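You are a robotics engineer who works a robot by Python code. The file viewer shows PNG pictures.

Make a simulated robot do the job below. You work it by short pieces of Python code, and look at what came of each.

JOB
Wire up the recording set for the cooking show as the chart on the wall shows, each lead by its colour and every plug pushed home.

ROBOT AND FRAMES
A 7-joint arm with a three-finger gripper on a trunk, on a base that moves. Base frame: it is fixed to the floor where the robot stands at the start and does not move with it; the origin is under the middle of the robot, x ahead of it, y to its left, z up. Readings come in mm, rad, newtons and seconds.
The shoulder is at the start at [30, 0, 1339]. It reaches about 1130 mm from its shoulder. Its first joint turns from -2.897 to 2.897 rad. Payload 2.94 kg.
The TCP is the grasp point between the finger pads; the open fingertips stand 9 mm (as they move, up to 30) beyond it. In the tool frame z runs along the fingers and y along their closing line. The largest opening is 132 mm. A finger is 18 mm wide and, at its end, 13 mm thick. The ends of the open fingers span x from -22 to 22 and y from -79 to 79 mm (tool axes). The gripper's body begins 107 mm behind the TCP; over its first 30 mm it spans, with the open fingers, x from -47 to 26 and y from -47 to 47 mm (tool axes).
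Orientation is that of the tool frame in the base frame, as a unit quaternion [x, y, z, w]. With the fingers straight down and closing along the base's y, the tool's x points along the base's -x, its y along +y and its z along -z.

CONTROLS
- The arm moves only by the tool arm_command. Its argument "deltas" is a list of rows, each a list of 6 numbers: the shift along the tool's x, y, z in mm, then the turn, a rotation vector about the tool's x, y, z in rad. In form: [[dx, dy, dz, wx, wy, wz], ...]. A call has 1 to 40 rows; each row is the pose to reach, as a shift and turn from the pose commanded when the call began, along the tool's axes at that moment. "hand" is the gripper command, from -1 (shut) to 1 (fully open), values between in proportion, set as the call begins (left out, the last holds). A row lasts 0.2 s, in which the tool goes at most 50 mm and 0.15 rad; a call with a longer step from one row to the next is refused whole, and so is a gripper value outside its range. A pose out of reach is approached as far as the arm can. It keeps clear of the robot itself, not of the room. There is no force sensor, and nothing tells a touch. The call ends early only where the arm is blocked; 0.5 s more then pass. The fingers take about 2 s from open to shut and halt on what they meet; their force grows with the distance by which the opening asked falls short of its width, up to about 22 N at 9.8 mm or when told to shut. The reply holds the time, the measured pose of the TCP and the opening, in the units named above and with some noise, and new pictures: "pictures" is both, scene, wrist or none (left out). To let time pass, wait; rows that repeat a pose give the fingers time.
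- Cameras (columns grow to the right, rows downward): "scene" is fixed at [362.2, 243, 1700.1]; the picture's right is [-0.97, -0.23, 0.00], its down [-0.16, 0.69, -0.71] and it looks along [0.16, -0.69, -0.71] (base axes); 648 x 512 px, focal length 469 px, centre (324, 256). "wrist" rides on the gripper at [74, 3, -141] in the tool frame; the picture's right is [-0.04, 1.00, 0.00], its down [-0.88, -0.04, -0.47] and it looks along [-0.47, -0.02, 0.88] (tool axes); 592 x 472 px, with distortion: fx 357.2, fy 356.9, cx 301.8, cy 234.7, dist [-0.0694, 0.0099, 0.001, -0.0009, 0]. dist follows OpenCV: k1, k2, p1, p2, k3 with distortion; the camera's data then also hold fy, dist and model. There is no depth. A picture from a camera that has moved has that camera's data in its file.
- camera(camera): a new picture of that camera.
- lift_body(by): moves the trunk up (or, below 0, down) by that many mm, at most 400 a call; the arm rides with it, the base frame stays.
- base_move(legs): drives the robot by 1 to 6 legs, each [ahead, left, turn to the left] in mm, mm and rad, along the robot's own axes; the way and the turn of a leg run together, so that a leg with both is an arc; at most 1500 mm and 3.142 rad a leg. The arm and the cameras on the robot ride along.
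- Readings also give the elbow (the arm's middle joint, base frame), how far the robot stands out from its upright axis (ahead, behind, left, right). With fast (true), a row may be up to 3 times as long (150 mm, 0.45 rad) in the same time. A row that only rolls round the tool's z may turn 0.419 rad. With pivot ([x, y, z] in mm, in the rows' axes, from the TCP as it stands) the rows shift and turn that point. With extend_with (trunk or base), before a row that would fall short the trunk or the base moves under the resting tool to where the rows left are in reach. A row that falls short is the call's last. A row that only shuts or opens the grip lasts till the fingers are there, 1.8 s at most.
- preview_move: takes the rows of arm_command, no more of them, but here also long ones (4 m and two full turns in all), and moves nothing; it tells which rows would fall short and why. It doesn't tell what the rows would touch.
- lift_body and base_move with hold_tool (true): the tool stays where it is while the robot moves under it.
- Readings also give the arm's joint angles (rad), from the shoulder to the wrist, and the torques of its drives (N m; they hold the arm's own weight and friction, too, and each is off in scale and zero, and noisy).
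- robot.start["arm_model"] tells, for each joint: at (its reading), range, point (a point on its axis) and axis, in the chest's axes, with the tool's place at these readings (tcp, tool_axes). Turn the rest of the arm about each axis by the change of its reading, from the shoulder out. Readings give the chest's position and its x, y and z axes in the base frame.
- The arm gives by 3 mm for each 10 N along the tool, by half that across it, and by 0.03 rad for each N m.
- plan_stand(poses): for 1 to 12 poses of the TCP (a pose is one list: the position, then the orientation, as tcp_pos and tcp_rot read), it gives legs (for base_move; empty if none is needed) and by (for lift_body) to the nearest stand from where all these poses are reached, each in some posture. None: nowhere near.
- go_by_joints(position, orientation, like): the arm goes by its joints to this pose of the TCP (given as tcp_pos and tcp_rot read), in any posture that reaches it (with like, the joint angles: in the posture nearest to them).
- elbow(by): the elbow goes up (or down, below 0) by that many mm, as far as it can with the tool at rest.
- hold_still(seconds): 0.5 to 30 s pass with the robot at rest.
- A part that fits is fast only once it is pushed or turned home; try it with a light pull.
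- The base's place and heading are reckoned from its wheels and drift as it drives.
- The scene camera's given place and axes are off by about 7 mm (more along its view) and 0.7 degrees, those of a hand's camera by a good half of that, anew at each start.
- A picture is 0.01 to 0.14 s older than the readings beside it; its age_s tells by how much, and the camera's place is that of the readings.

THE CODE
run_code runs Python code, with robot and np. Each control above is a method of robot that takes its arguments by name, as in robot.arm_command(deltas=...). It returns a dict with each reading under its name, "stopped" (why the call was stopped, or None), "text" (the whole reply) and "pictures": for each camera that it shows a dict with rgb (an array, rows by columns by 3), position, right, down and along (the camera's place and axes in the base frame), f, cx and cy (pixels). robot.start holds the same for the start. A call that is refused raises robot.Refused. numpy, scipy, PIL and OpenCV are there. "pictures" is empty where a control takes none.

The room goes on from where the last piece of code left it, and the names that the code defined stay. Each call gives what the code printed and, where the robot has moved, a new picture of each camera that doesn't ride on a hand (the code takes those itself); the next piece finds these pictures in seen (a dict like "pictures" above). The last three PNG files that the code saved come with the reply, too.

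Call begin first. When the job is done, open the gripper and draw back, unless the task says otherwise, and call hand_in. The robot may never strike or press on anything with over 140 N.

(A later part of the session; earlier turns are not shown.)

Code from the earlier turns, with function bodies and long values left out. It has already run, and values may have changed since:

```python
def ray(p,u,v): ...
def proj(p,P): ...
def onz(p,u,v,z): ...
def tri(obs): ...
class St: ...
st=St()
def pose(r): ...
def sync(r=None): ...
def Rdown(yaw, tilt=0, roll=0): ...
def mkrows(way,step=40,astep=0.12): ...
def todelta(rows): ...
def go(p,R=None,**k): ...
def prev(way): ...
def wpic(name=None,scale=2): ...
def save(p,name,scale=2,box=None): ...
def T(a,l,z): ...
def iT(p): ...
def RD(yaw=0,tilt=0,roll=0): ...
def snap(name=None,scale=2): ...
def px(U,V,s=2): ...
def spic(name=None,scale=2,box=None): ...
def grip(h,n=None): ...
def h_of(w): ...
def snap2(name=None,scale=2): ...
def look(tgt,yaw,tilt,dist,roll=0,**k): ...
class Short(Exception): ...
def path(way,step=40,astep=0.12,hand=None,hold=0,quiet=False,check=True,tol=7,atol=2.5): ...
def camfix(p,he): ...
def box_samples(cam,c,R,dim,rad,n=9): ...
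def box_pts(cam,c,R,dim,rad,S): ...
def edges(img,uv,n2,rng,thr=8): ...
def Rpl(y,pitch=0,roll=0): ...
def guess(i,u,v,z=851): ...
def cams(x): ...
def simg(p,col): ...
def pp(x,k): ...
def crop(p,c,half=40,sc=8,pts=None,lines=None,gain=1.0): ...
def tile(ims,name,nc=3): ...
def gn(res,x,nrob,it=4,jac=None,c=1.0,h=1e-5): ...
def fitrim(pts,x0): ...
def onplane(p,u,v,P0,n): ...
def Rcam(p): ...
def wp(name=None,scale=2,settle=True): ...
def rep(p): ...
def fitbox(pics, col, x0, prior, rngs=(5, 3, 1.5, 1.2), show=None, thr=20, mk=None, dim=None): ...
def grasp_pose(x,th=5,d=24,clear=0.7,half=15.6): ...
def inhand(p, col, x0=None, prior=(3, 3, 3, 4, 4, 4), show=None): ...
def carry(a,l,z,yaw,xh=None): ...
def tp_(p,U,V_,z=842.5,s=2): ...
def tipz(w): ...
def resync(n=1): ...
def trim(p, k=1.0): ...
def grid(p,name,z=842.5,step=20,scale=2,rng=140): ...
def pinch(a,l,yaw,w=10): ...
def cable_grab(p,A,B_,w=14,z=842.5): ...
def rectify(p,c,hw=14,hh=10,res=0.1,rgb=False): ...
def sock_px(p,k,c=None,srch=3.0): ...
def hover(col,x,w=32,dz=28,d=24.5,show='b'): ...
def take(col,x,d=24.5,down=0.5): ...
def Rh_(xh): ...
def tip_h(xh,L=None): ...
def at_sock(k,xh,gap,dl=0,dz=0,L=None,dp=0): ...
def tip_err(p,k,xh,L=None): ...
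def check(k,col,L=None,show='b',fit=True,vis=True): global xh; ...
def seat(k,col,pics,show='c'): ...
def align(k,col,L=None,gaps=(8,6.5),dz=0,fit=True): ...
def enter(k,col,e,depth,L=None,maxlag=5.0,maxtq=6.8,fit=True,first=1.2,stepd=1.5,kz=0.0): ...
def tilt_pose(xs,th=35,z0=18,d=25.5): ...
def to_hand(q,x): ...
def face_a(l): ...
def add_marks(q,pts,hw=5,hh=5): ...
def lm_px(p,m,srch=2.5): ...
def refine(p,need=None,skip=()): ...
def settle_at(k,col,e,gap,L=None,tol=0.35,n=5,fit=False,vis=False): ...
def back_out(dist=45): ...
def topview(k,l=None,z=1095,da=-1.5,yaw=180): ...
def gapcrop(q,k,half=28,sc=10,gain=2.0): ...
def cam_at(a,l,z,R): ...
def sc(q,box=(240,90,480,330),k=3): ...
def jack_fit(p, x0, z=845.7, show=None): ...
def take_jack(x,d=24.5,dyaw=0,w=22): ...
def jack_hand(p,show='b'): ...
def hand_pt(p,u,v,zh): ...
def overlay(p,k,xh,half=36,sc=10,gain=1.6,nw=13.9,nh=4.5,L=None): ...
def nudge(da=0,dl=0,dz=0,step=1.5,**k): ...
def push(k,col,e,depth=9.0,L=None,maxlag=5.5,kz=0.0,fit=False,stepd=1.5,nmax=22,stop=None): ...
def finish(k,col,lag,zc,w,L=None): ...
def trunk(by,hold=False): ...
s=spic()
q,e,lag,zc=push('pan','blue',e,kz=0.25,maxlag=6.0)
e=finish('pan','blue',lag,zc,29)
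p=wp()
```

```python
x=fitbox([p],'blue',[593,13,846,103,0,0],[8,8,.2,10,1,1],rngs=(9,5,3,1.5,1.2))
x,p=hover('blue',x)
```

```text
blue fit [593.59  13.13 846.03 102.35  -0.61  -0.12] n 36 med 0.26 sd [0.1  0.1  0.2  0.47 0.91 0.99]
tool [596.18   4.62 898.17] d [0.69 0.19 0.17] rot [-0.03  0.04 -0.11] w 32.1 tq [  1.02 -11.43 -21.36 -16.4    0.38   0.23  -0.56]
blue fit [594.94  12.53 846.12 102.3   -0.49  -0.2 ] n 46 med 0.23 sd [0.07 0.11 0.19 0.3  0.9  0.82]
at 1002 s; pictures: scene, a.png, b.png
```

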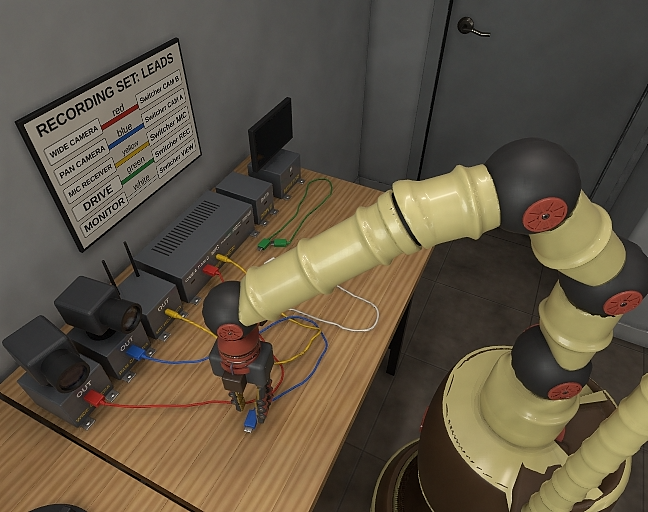

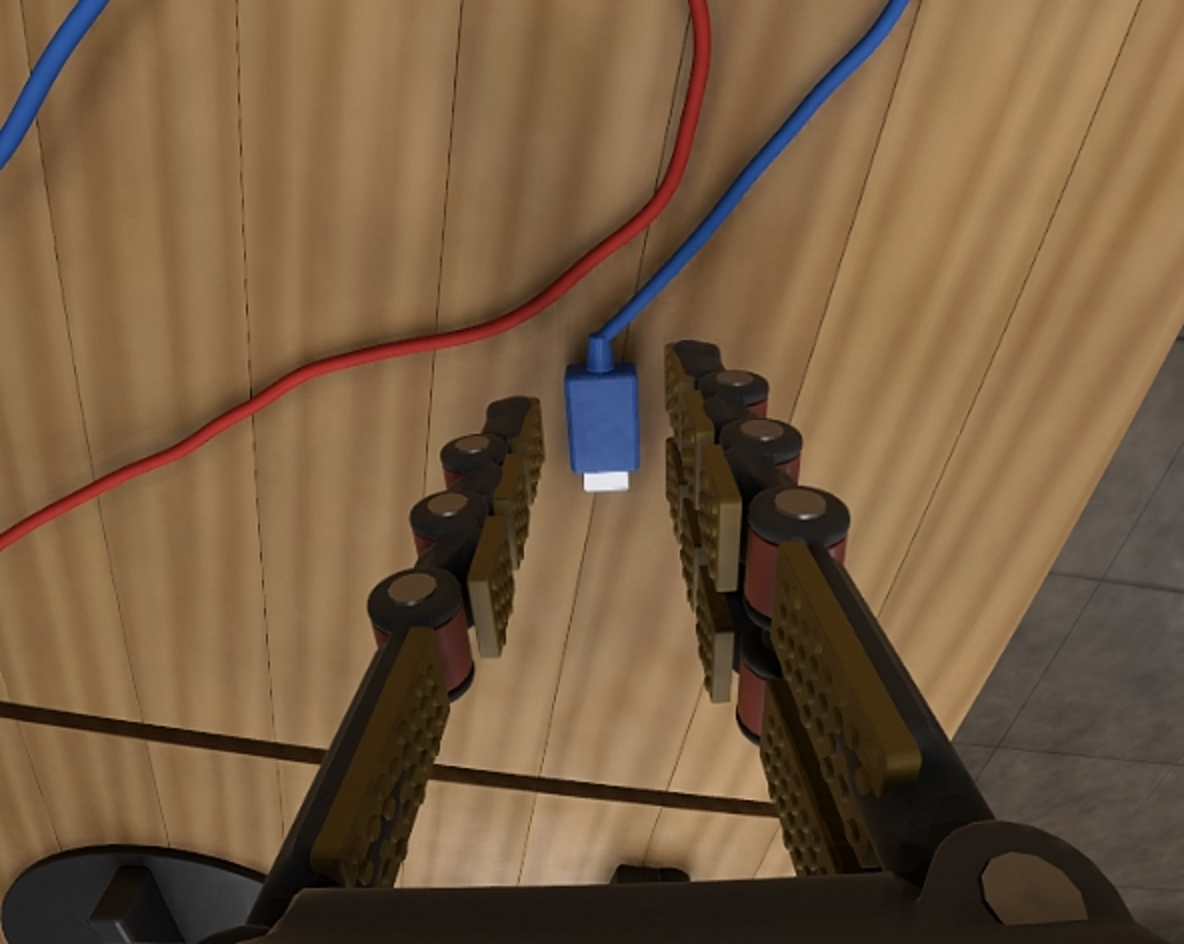

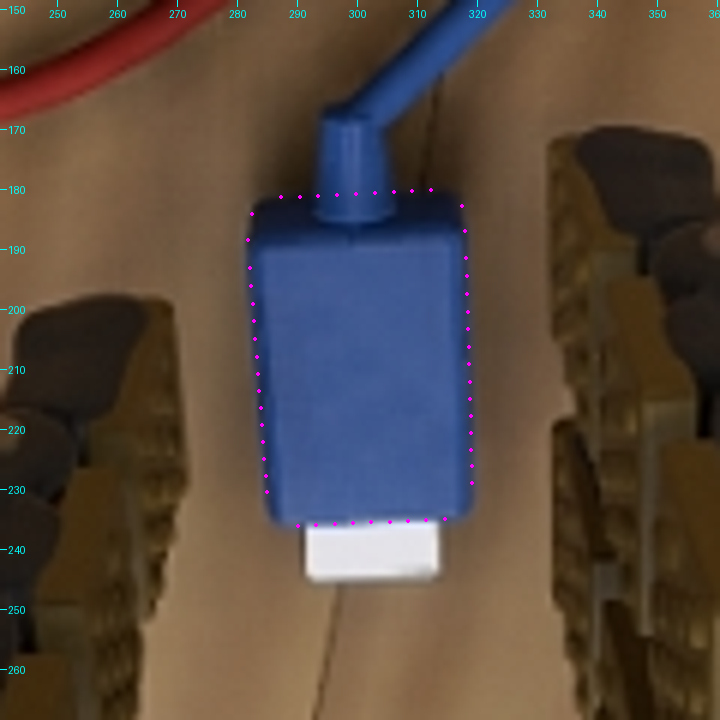

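```python
p1,p2=take('blue',x,d=24.3)
xh0=inhand(p2,'blue',[8.9,0,-23.3,0,0,0],(3,3,.4,4,1,1),show='b'); xh=xh0.copy()
```

```text
blue fit [593.45  11.74 846.11 102.31   0.48  -0.17] n 50 med 0.12 sd [0.06 0.11 0.19 0.26 0.78 0.77]
tool [596.68   3.09 869.15] d [ 0.44 -0.8   0.3 ] rot [-0.14  0.14 -0.03] w 21.1 tq [  0.59 -11.59 -20.67 -15.66   0.34   0.12  -0.5 ]
tool [595.51   3.15 895.47] d [-0.74 -0.73  1.62] rot [-0.11  0.08 -0.04] w 21.1 tq [  0.82 -11.4  -21.35 -16.42   0.45   0.23  -0.53]
blue fit [  8.63   0.03 -22.71   0.49   1.3   -0.46] n 52 med 0.26 sd [0.17 0.06 0.31 0.26 0.75 0.72]
at 1011 s; pictures: scene, a.png, b.png
```

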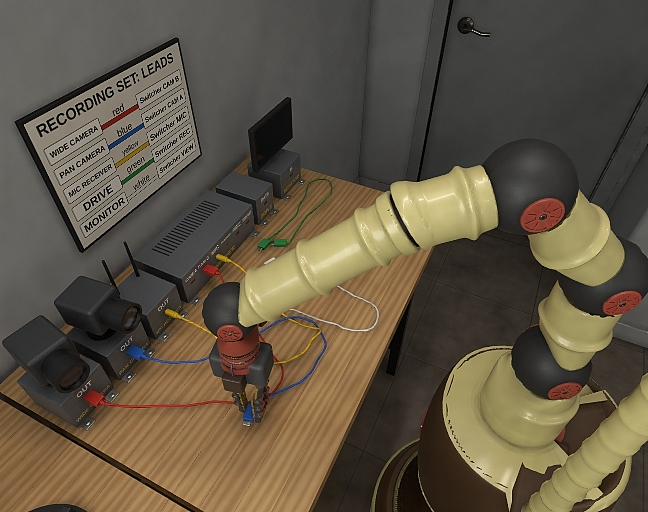

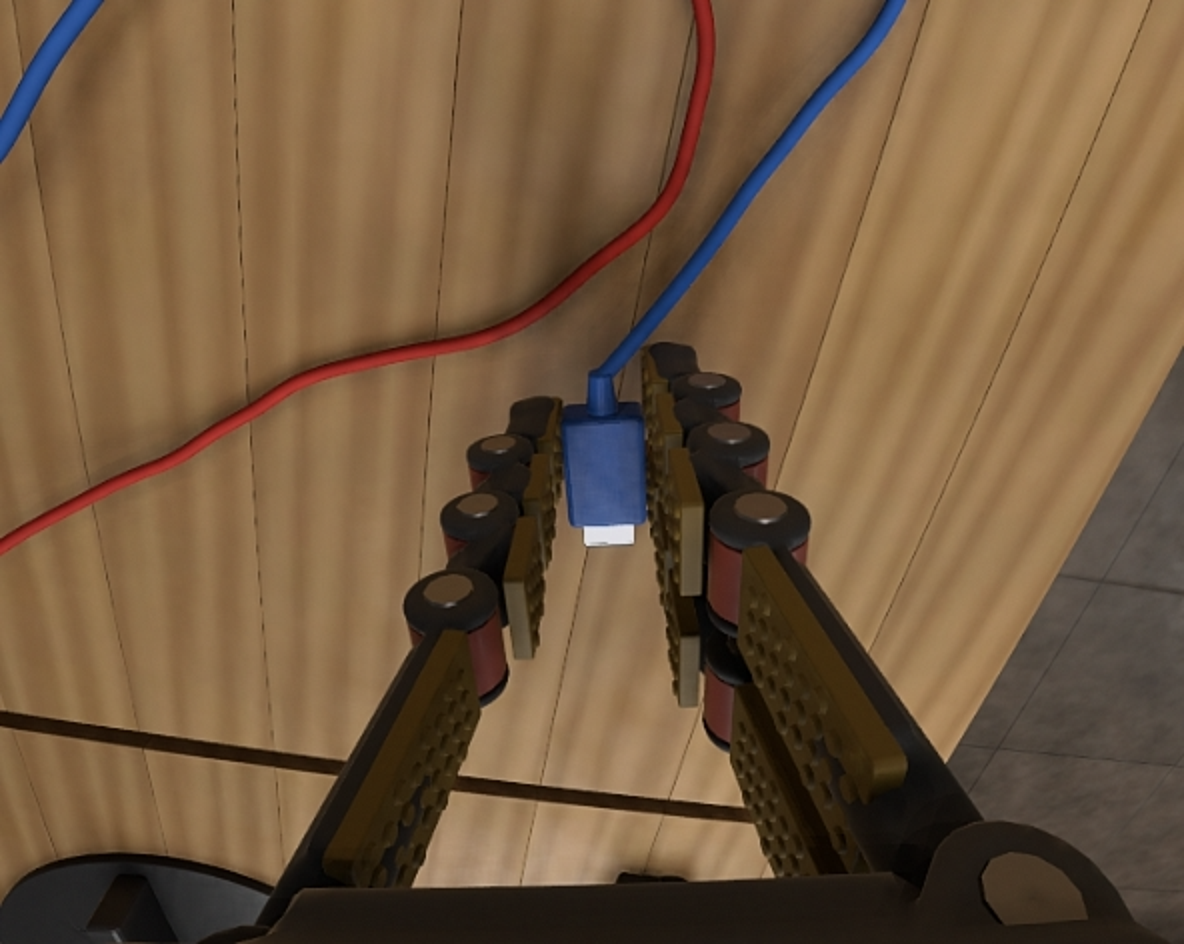

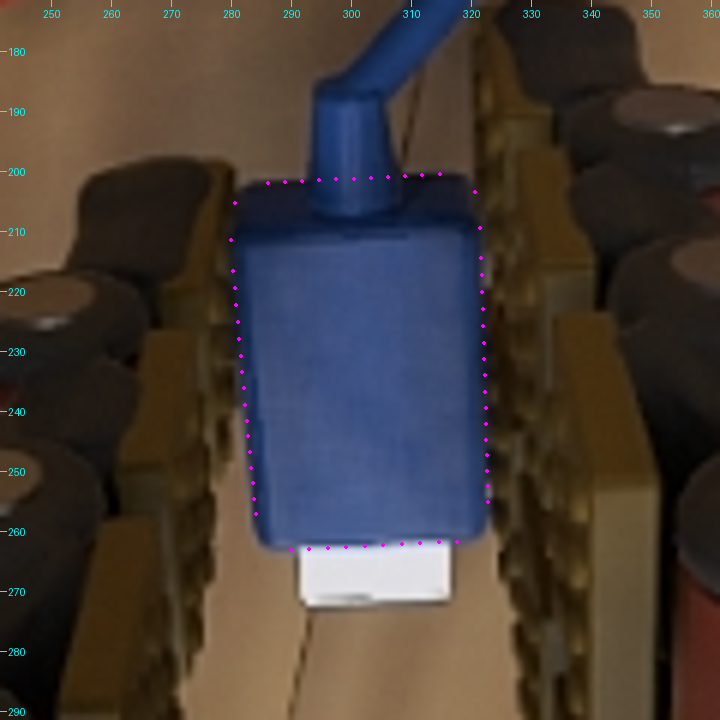

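```python
path([(T(590,-10,1000),RD(80)),(T(580,-60,1130),RD(30)),(T(590,-140,1210),RD(0))],step=18,astep=0.1,quiet=True); s1=spic()
path([(T(640,-260,1190),RD(-15))],step=15,quiet=True); s2=spic()
path([(T(730,-260,1100),RD(-10)),(T(790,-210,1000),RD(0))],step=15,quiet=True); s3=spic(); p=wp('a',scale=1.5)
tile([sc(s,(120,150,420,450),2) for s in (s1,s2,s3)],'b')
```

```text
at 1023 s; pictures: scene, a.png, b.png
```

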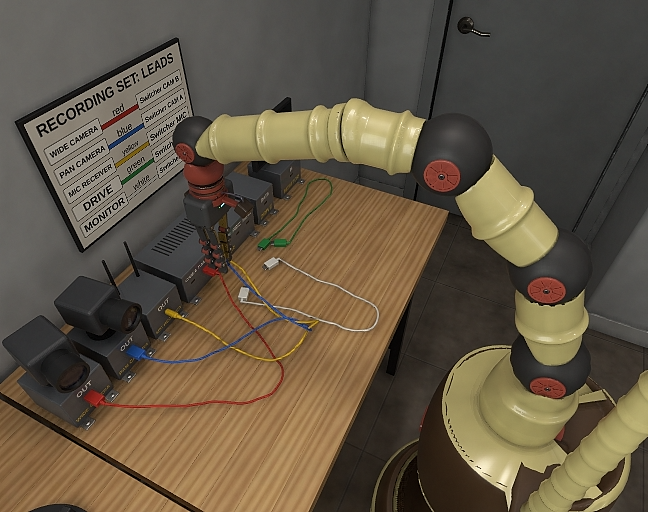

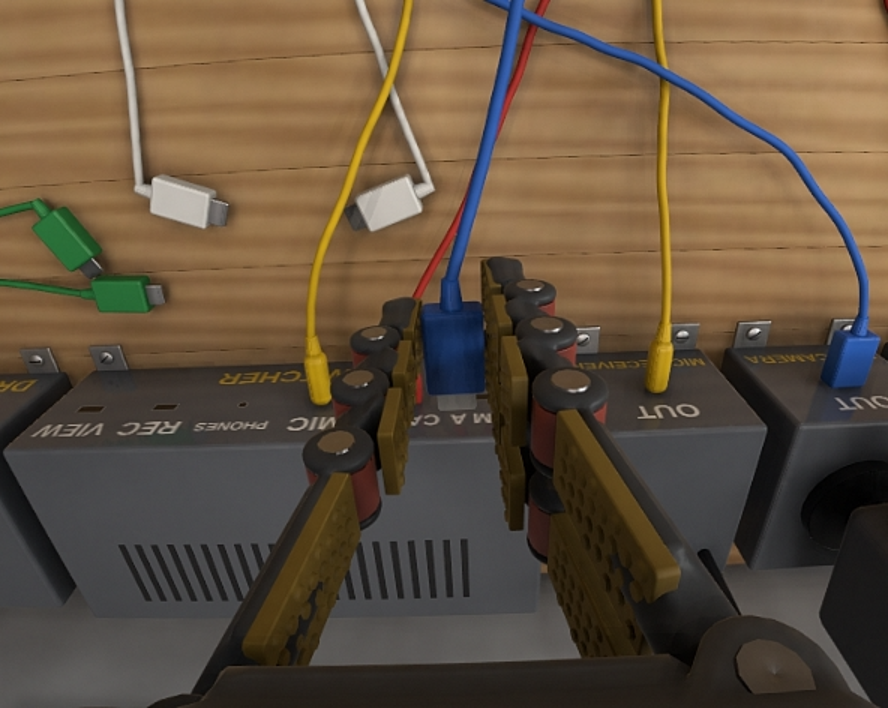

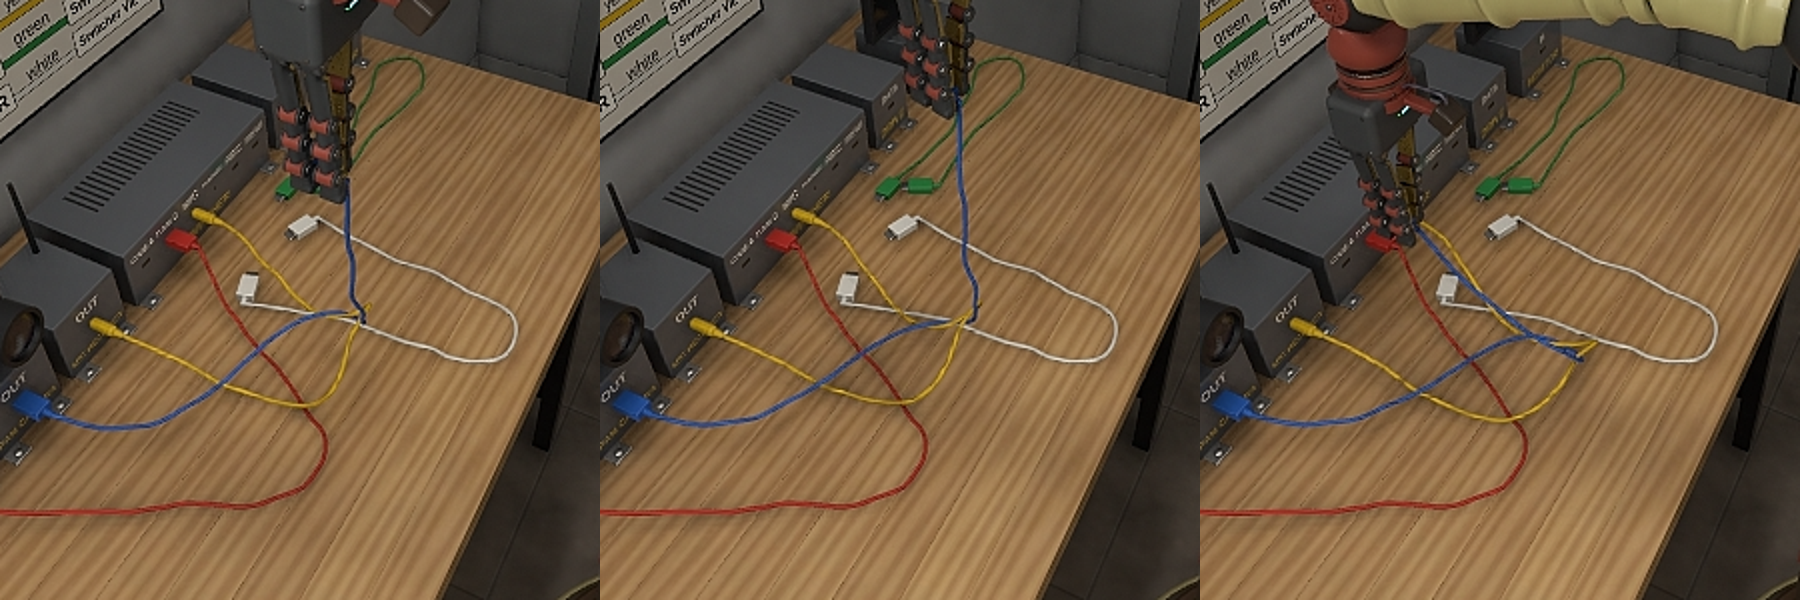

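```python
p=wp(); xh0=inhand(p,'blue',[8.8,0,-23.1,0,0,0],(1.5,1,.3,1,.5,.5)); xh=xh0.copy()
tp,tR=at_sock('camA',xh,30); go(tp+[0,0,40],tR,step=20,quiet=True); go(tp,tR,step=10,quiet=True)
p=wp('a'); rep(p)
q,e,ang=align('camA','blue'); s=spic(); sc(s,(180,240,400,420),4).save('c.png')
```

```text
blue fit [  8.77   0.06 -23.14   0.49   0.43  -0.04] n 49 med 0.16 sd [0.15 0.05 0.25 0.27 0.46 0.45]
tool [ 810.9  -194.31  911.14] d [-0.08  0.48 -1.57] rot [0.25 0.08 0.29] w 21.1 tq [  1.35 -17.47 -23.51 -16.96   0.49   0.01  -0.48]
  tip [-8.91  1.15 -0.62] raw [-8.99  0.61 -0.67] ang [0.18 0.16 0.12] xh [  8.69   0.06 -23.04   0.35] ['camA', 'phones', 'm2'] w 21.1 tq [ 0.52 -0.01]
  tip [-8.41 -0.25  0.82] raw [-8.43 -0.94  0.09] ang [0.22 0.21 0.2 ] xh [  8.73   0.06 -23.05   0.35] ['camA', 'phones', 'm2'] w 21.1 tq [0.53 0.05]
  tip [-6.86 -0.34 -0.11] raw [-6.37  0.62 -0.25] ang [0.09 0.2  0.19] xh [  8.7    0.04 -23.05   0.23] ['camA', 'phones', 'm2'] w 21.1 tq [0.48 0.15]
at 1031 s; pictures: scene, a.png, b.png, c.png
```

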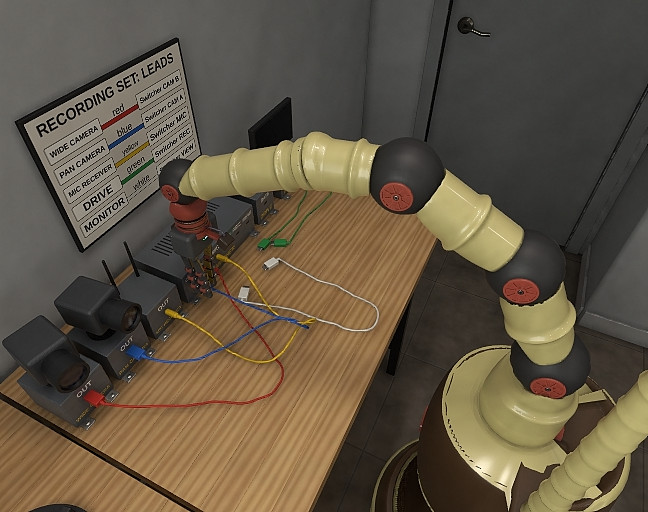

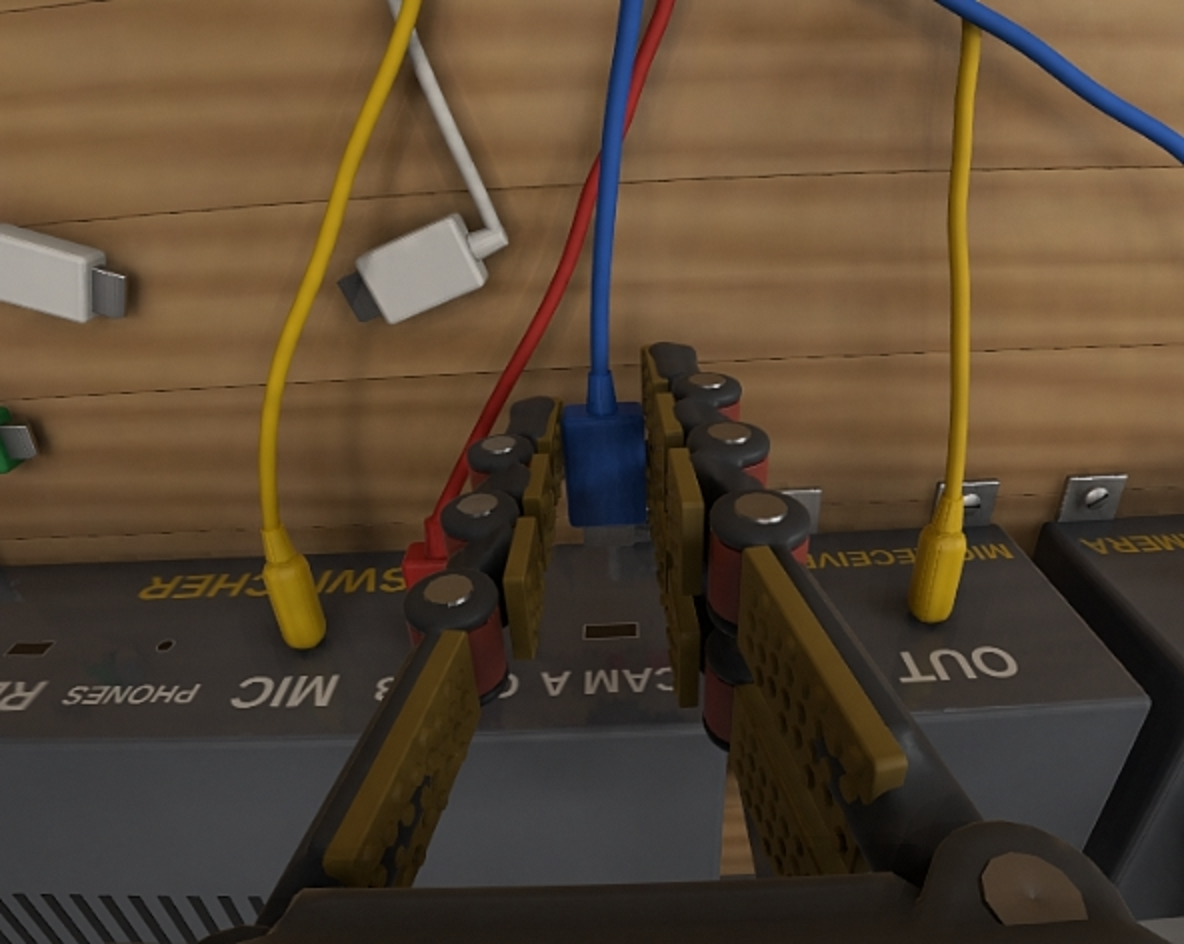

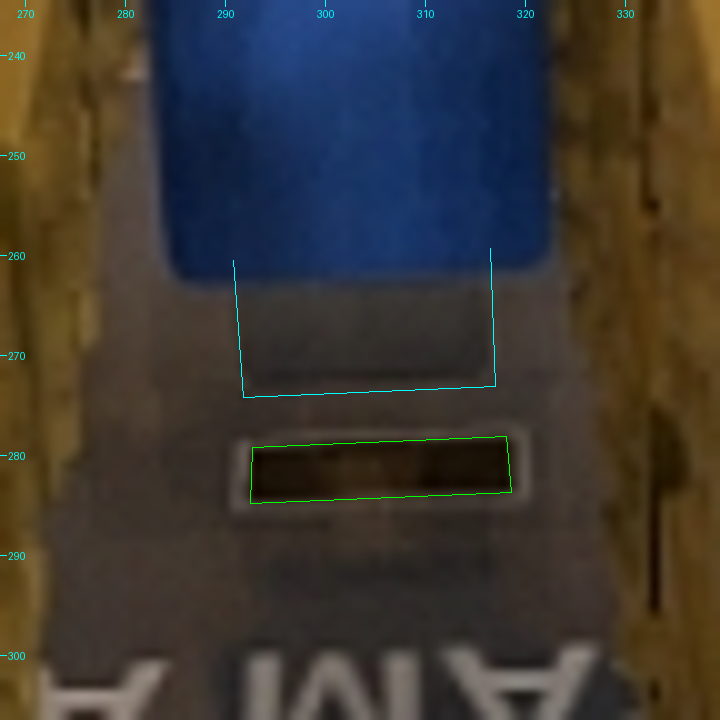

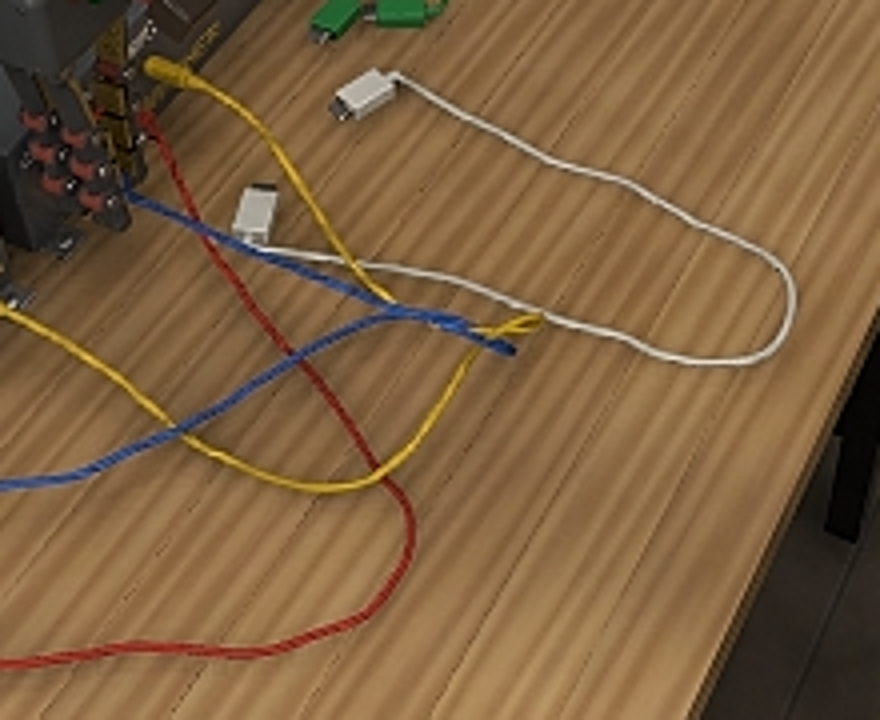

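```python
q,e=settle_at('camA','blue',e,2.5)
q,e,lag,zc=push('camA','blue',e)
```

```text
tip [-2.33  0.48 -0.02] raw [-2.48  0.29  0.02] ang [0.07 0.1  0.17] xh [  8.7    0.04 -23.05   0.23] ['phones'] w 21.1 tq [0.38 0.12]
  tip [-2.44 -0.42 -0.12] raw [-1.99 -1.13  0.94] ang [0.07 0.16 0.14] xh [  8.7    0.04 -23.05   0.23] ['phones', 'm2'] w 21.1 tq [0.5 0.1]
  tip [-2.2   0.16  0.12] raw [-1.79 -0.66  1.14] ang [0.06 0.16 0.16] xh [  8.7    0.04 -23.05   0.23] ['phones', 'm2'] w 21.1 tq [0.5  0.09]
  tip [-1.24  0.27  0.03] raw [-1.55  0.89 -0.14] ang [0.03 0.18 0.14] xh [  8.7    0.04 -23.05   0.23] ['phones', 'm2'] w 21.1 tq [0.47 0.13]
    lag 0.54
  tip [ 0.14 -0.12  0.2 ] raw [ 0.75 -0.21  0.27] ang [0.06 0.25 0.17] xh [  8.7    0.04 -23.05   0.23] ['phones', 'm2'] w 21.1 tq [ 0.45 -0.3 ]
    lag 0.65
  tip [0.75 0.47 0.81] raw [ 1.7  -0.11  1.89] ang [0.12 0.3  0.24] xh [  8.7    0.04 -23.05   0.23] ['phones'] w 21.1 tq [ 0.37 -0.91]
    lag 1.55
  tip [2.13 0.72 0.5 ] raw [2.76 1.03 0.67] ang [-0.07  0.52  0.09] xh [  8.7    0.04 -23.05   0.23] ['phones'] w 21.1 tq [ 0.44 -1.75]
    lag 1.66
  tip [2.54 0.76 0.59] raw [2.31 1.24 0.07] ang [0.1  0.54 0.18] xh [  8.7    0.04 -23.05   0.23] ['phones'] w 21.1 tq [ 0.47 -2.33]
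    lag 2.76
  tip [3.45 0.51 0.22] raw [3.77 0.66 0.3 ] ang [0.11 0.6  0.17] xh [  8.7    0.04 -23.05   0.23] ['phones', 'm2'] w 21.1 tq [ 0.32 -3.1 ]
    lag 3.34
  tip [3.76 1.15 0.94] raw [3.46 0.89 0.94] ang [0.03 0.62 0.15] xh [  8.7    0.04 -23.05   0.23] ['phones'] w 21.1 tq [ 0.19 -3.9 ]
    lag 4.53
  tip [7.05 0.56 0.13] raw [7.26 0.51 0.48] ang [0.06 0.56 0.13] xh [  8.7    0.04 -23.05   0.23] ['phones', 'm2'] w 21.1 tq [ 0.26 -2.72]
    lag 2.75
  tip [7.58 0.78 0.7 ] raw [7.26 0.57 0.66] ang [0.14 0.71 0.21] xh [  8.7    0.04 -23.05   0.23] ['phones'] w 21.1 tq [ 0.2 -3.6]
    lag 3.72
  tip [ 9.08 -0.34 -0.23] raw [ 8.45 -1.64  0.37] ang [0.13 0.71 0.18] xh [  8.7    0.04 -23.05   0.23] ['phones'] w 21.1 tq [ 0.22 -4.07]
    lag 3.72
  tip [8.59 0.79 0.55] raw [9.06 0.42 1.11] ang [0.18 0.87 0.18] xh [  8.7    0.04 -23.05   0.23] ['phones'] w 21.1 tq [ 0.1  -6.32]
    lag 5.71
bottomed
at 1046 s; pictures: scene, b.png
```

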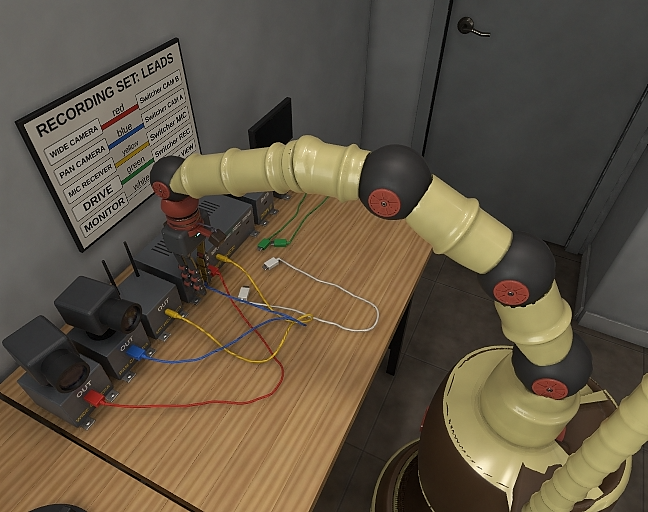

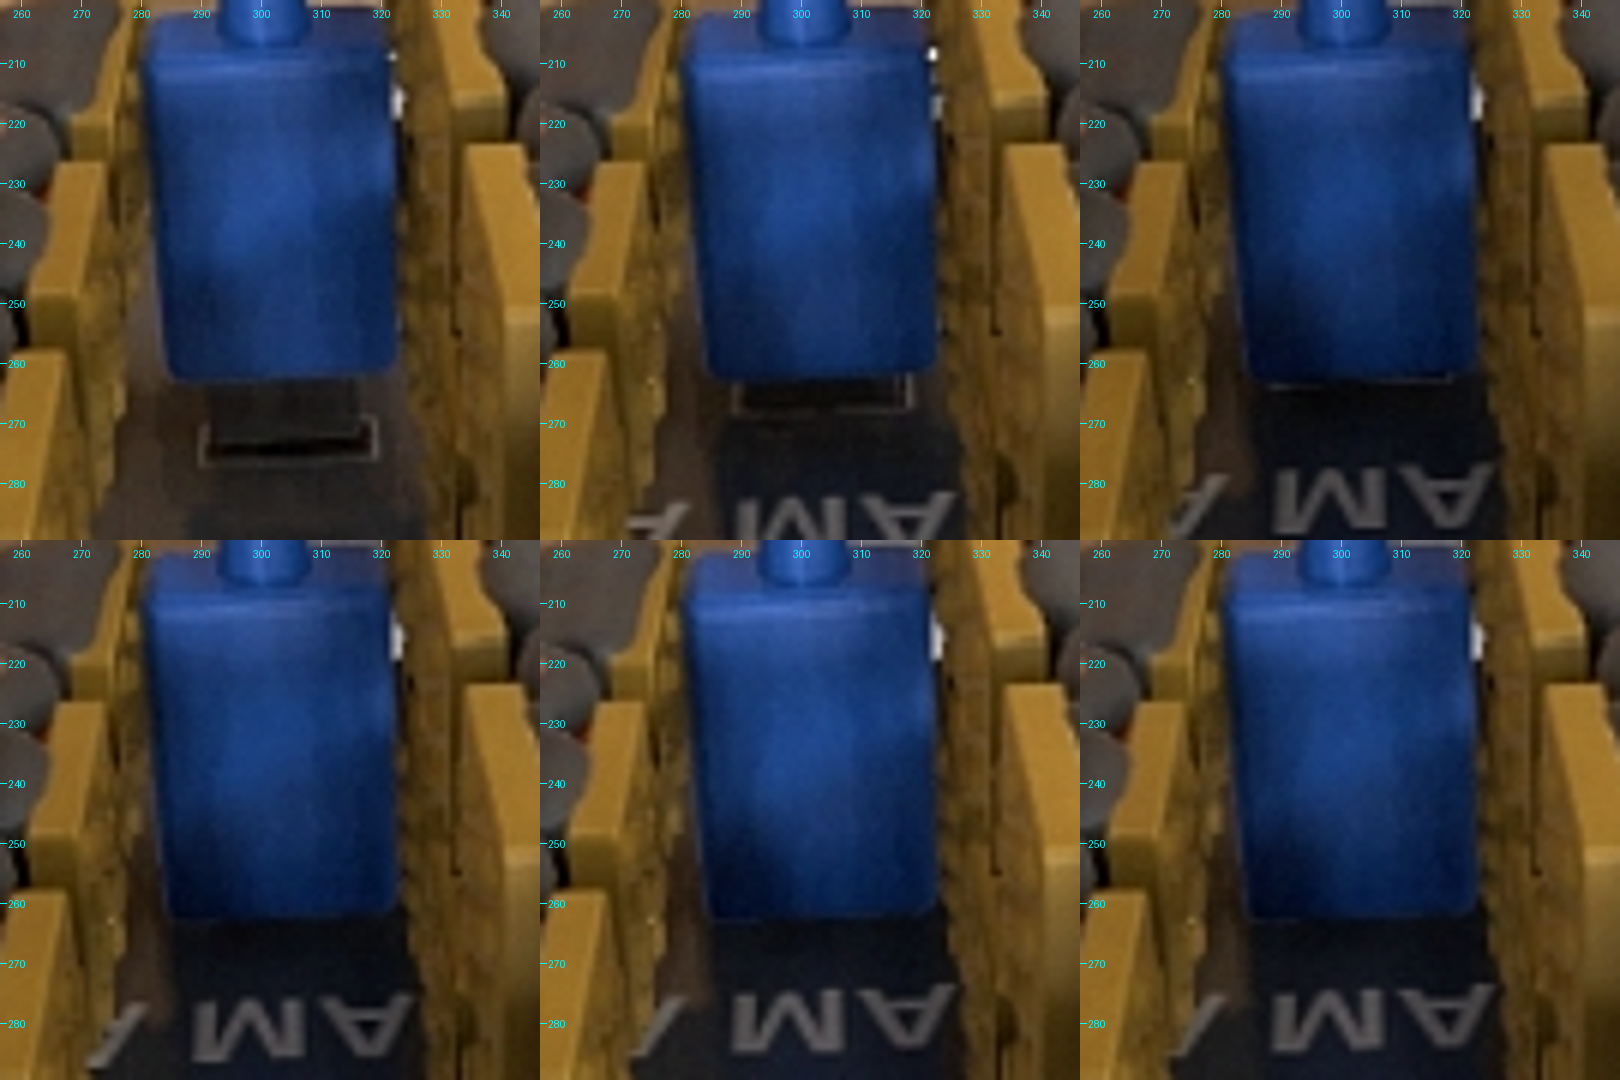

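```python
e=finish('camA','blue',lag,zc,28)
p=wp(); seat('camA','blue',[p])
go(st.p+T(-20,0,70),step=15,quiet=True)
go(T(640,-300,1120),RD(0),step=30,hand=h_of(16)); p=wp(); grid(p,'a',z=843,rng=220)
```

```text
tip [8.98 0.52 0.32] raw [ 9.06 -0.61  1.25] ang [0.04 0.15 0.14] xh [  8.7    0.04 -23.05   0.23] ['phones'] w 21.1 tq [0.44 0.51]
  tip [ 9.4  -0.4  -0.39] raw [ 9.04 -0.58 -0.48] ang [0.18 0.04 0.33] xh [  8.7    0.04 -23.05   0.23] ['phones'] w 21.1 tq [0.35 2.07]
width 28.2 None
blue fit [ 858.86 -195.05  889.73   -0.63   -0.14   -0.04] n 41 med 0.26 sd [0.1  0.06 0.15 0.36 0.49 0.49]
camA gap body to face 0.27
at [ 639.48 -301.53 1119.9 ] err [-0.52 -1.53 -0.1 ] rot [-0.04 -0.34  0.33] w 16.5 q [ 0.08 -0.06  0.35  1.43  0.    1.41 -0.09]
at 1056 s; pictures: scene, c.png, a.png
```

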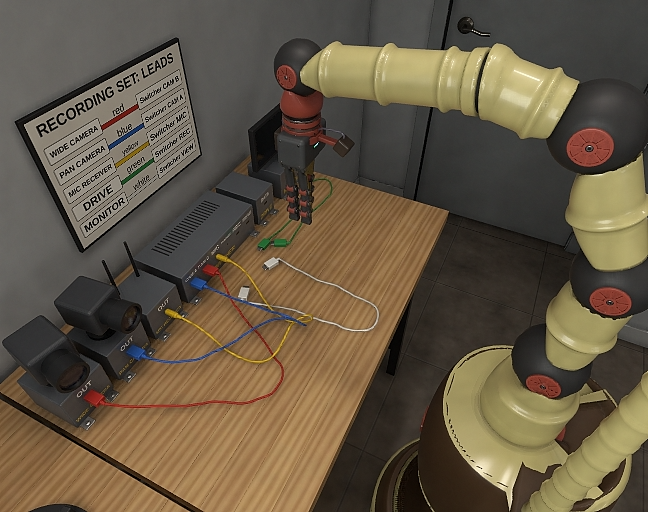

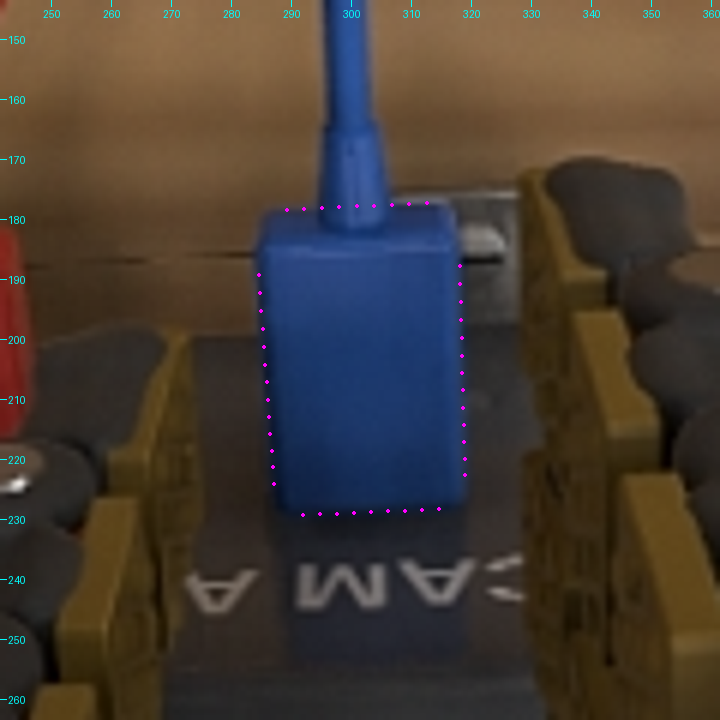

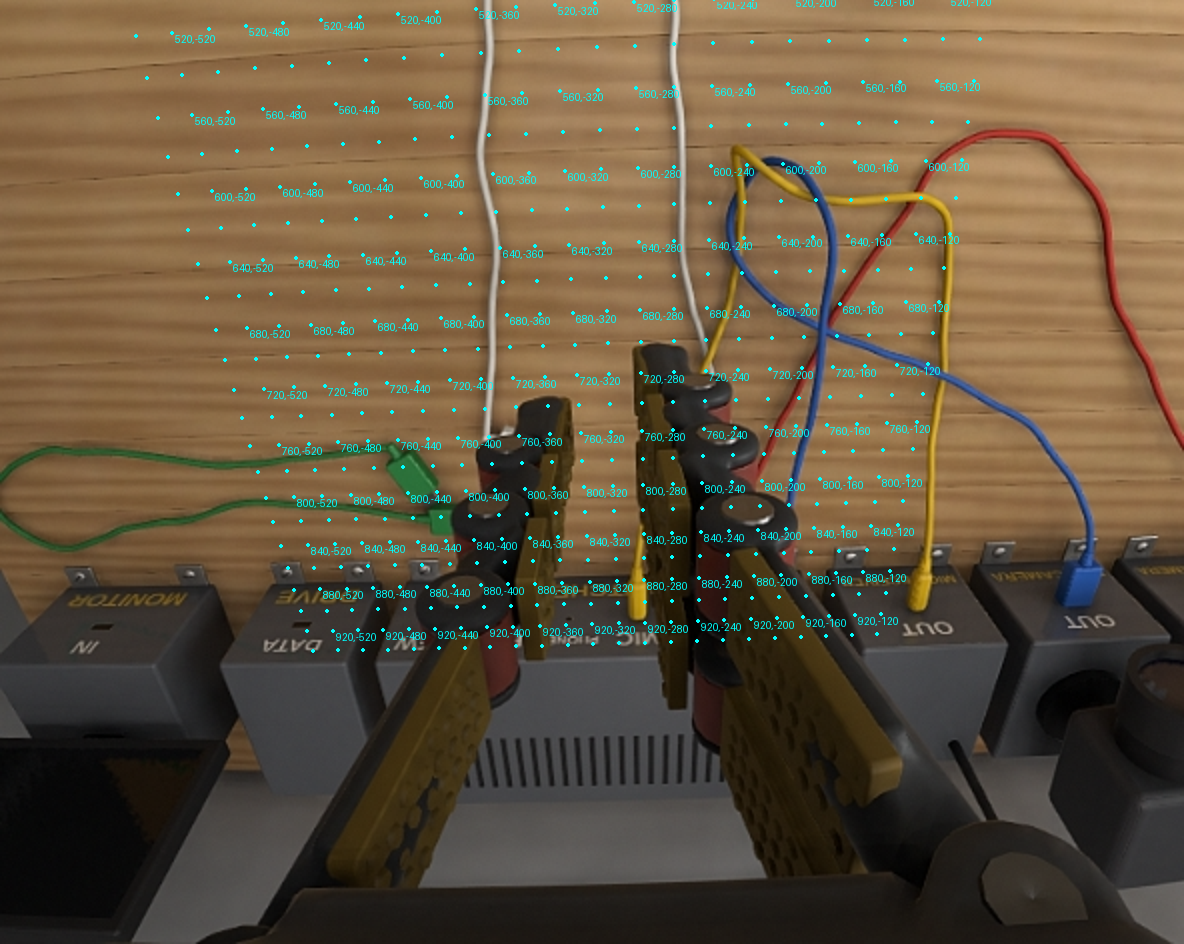

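```python
go(T(500,-300,1000),RD(90),step=25,hand=h_of(16)); p=wp(); grid(p,'a',z=842.5)
```

```text
at [ 500.57 -300.5  1000.2 ] err [ 0.57 -0.5   0.2 ] rot [ 0.14 -0.18  0.1 ] w 16.5 q [ 0.11 -0.4   0.5   1.9   0.    1.14 -1.69]
at 1060 s; pictures: scene, a.png
```

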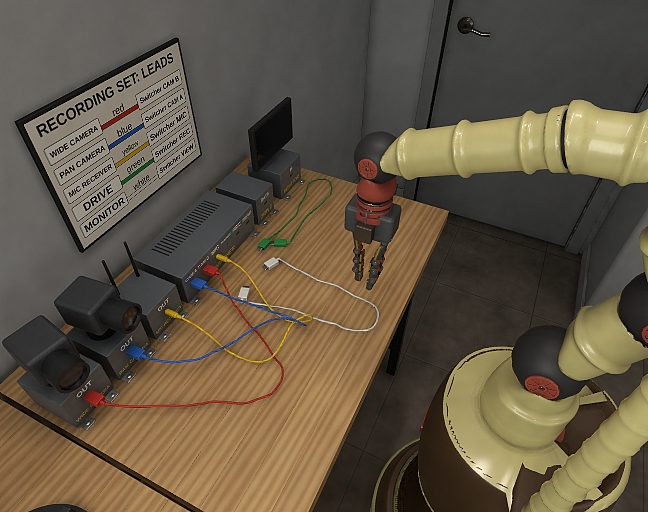

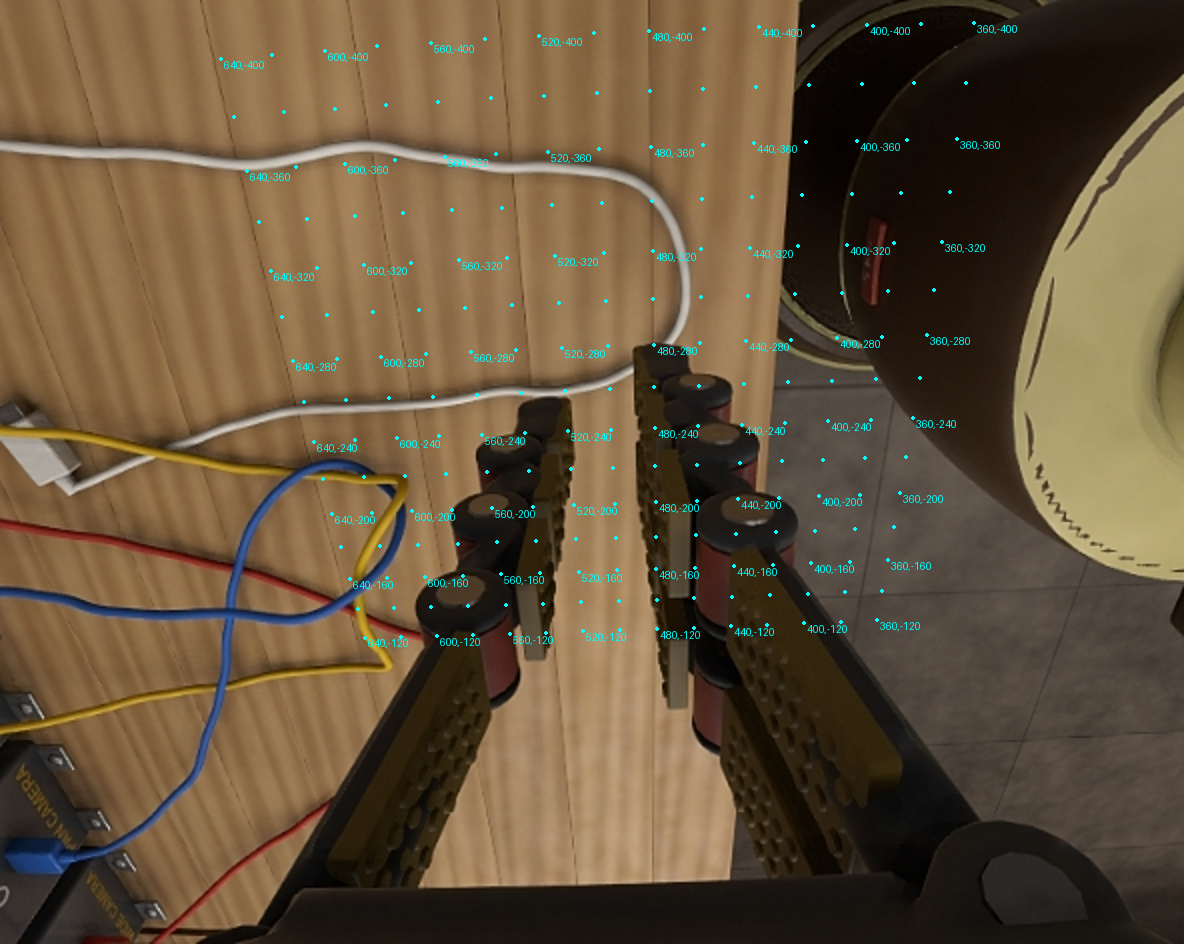

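```python
cm,yw,q=cable_grab(p,(686,300),(681,250),w=16)
```

```text
cable [ 467.01 -309.4   842.5 ] 95.97000327677225
tool [ 467.45 -309.43  887.47] d [ 0.43 -0.04 -0.53] rot [ 0.19  0.25 -0.  ] w 16.5 tq [  1.62  -2.63 -15.62 -14.31   0.41   0.14  -0.58]
at 1064 s; pictures: scene, b.png
```

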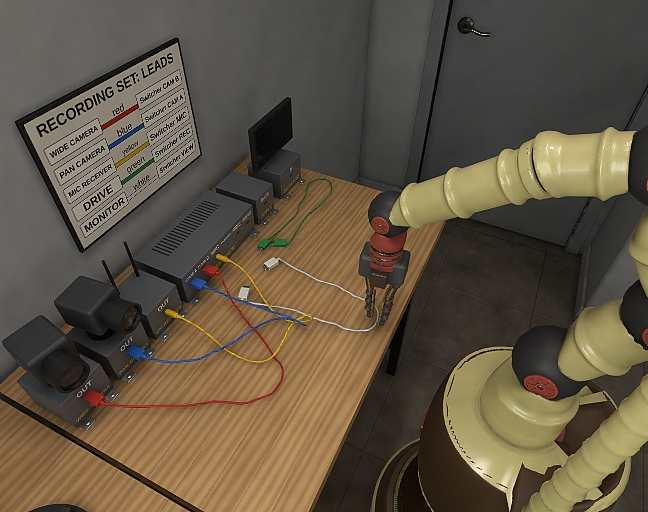

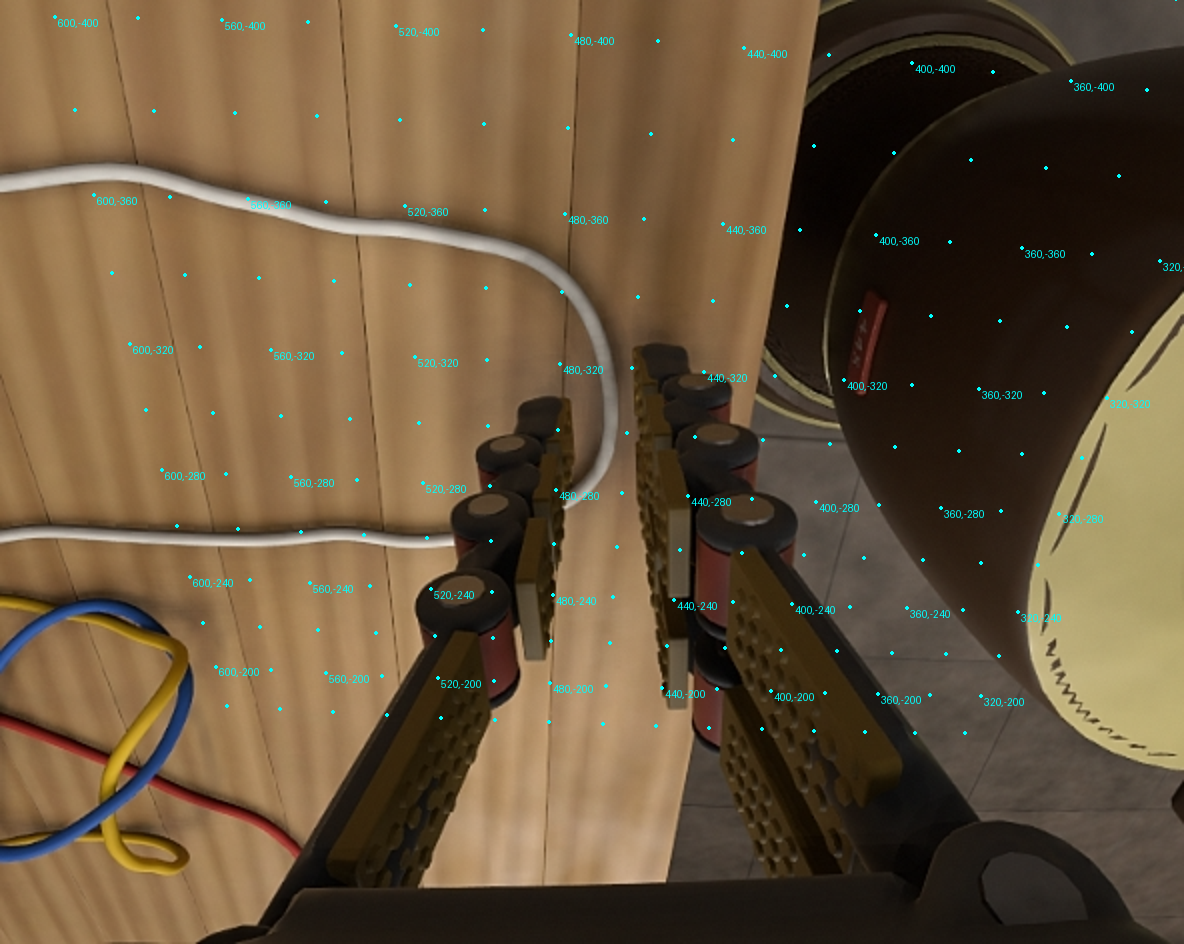

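```python
p=pinch(465.5,-309,96,w=16); save(p,'a',1.5)
ims=[]
for l,a_,yw in [(-370,450,104),(-440,450,112),(-510,450,118)]:
    go(T(a_,l,880),RD(yw),step=10,quiet=True); ims.append(sc(spic(),(200,190,440,370),2))
print(st.r['width'],st.r['joint angles']); tile(ims,'b')
```

```text
tool [ 465.63 -309.17  881.64] d [ 0.13 -0.17 -0.51] rot [ 0.27 -0.16 -0.08] w 3.3 tq [  0.65  -2.95 -16.77 -14.67   0.51   0.33  -0.46]
4.1 [0.665, -0.258, 0.639, 1.906, 0.007, 0.852, -2.737]
at 1077 s; pictures: scene, a.png, b.png
```

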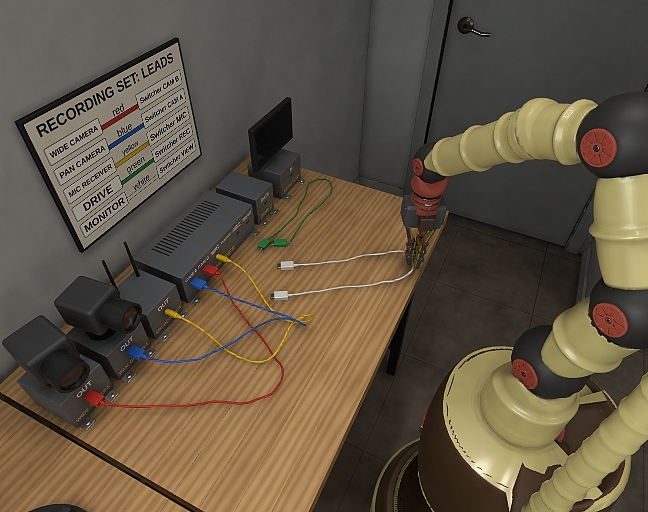

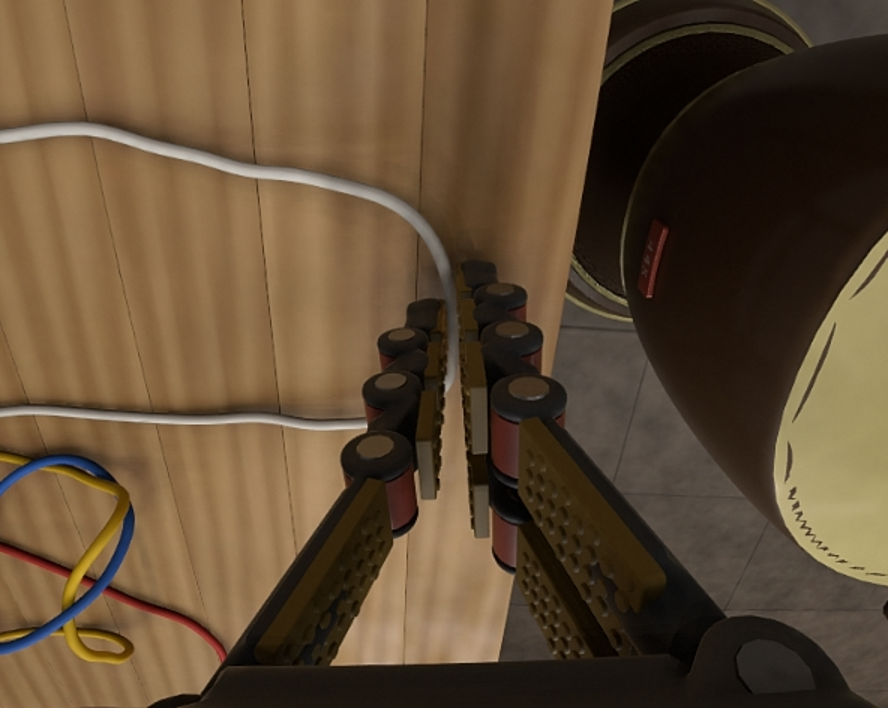

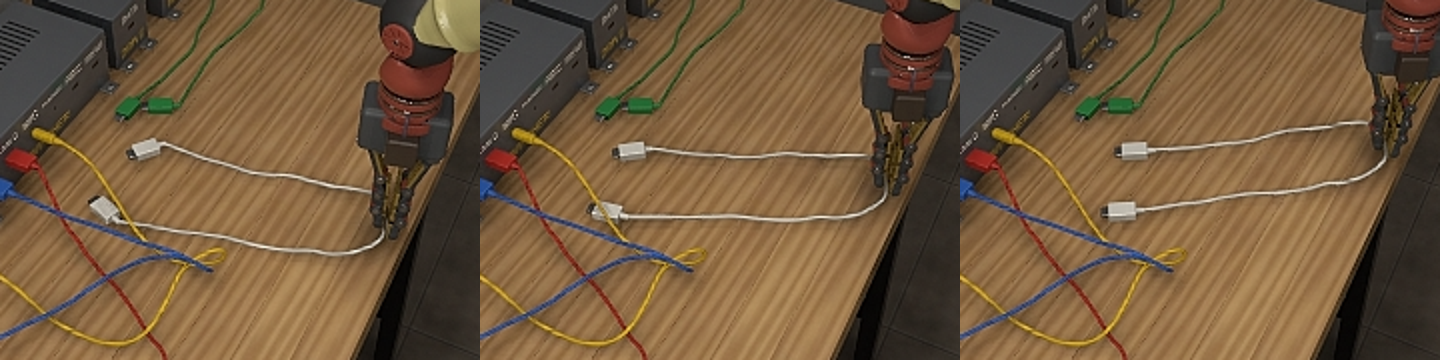

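```python
path([(T(470,-560,940),RD(110)),(T(520,-560,1060),RD(100))],step=15,quiet=True)
trunk(130); s1=spic()
path([(T(580,-560,1285),RD(90))],step=12,quiet=True); s2=spic()
path([(T(700,-645,1285),RD(90))],step=12,quiet=False); robot.hold_still(seconds=2.5); s3=spic(); p=wp('a',scale=1.5)
tile([sc(s,(240,40,480,340),2) for s in (s1,s2,s3)],'b')
```

```text
at [ 697.9  -644.43 1286.3 ] err [-2.1   0.57  1.3 ] rot [-0.09 -0.07  0.1 ] w 3.3 q [ 0.59  0.52  0.11  0.8   0.    1.71 -2.17]
at 1097 s; pictures: scene, a.png, b.png
```

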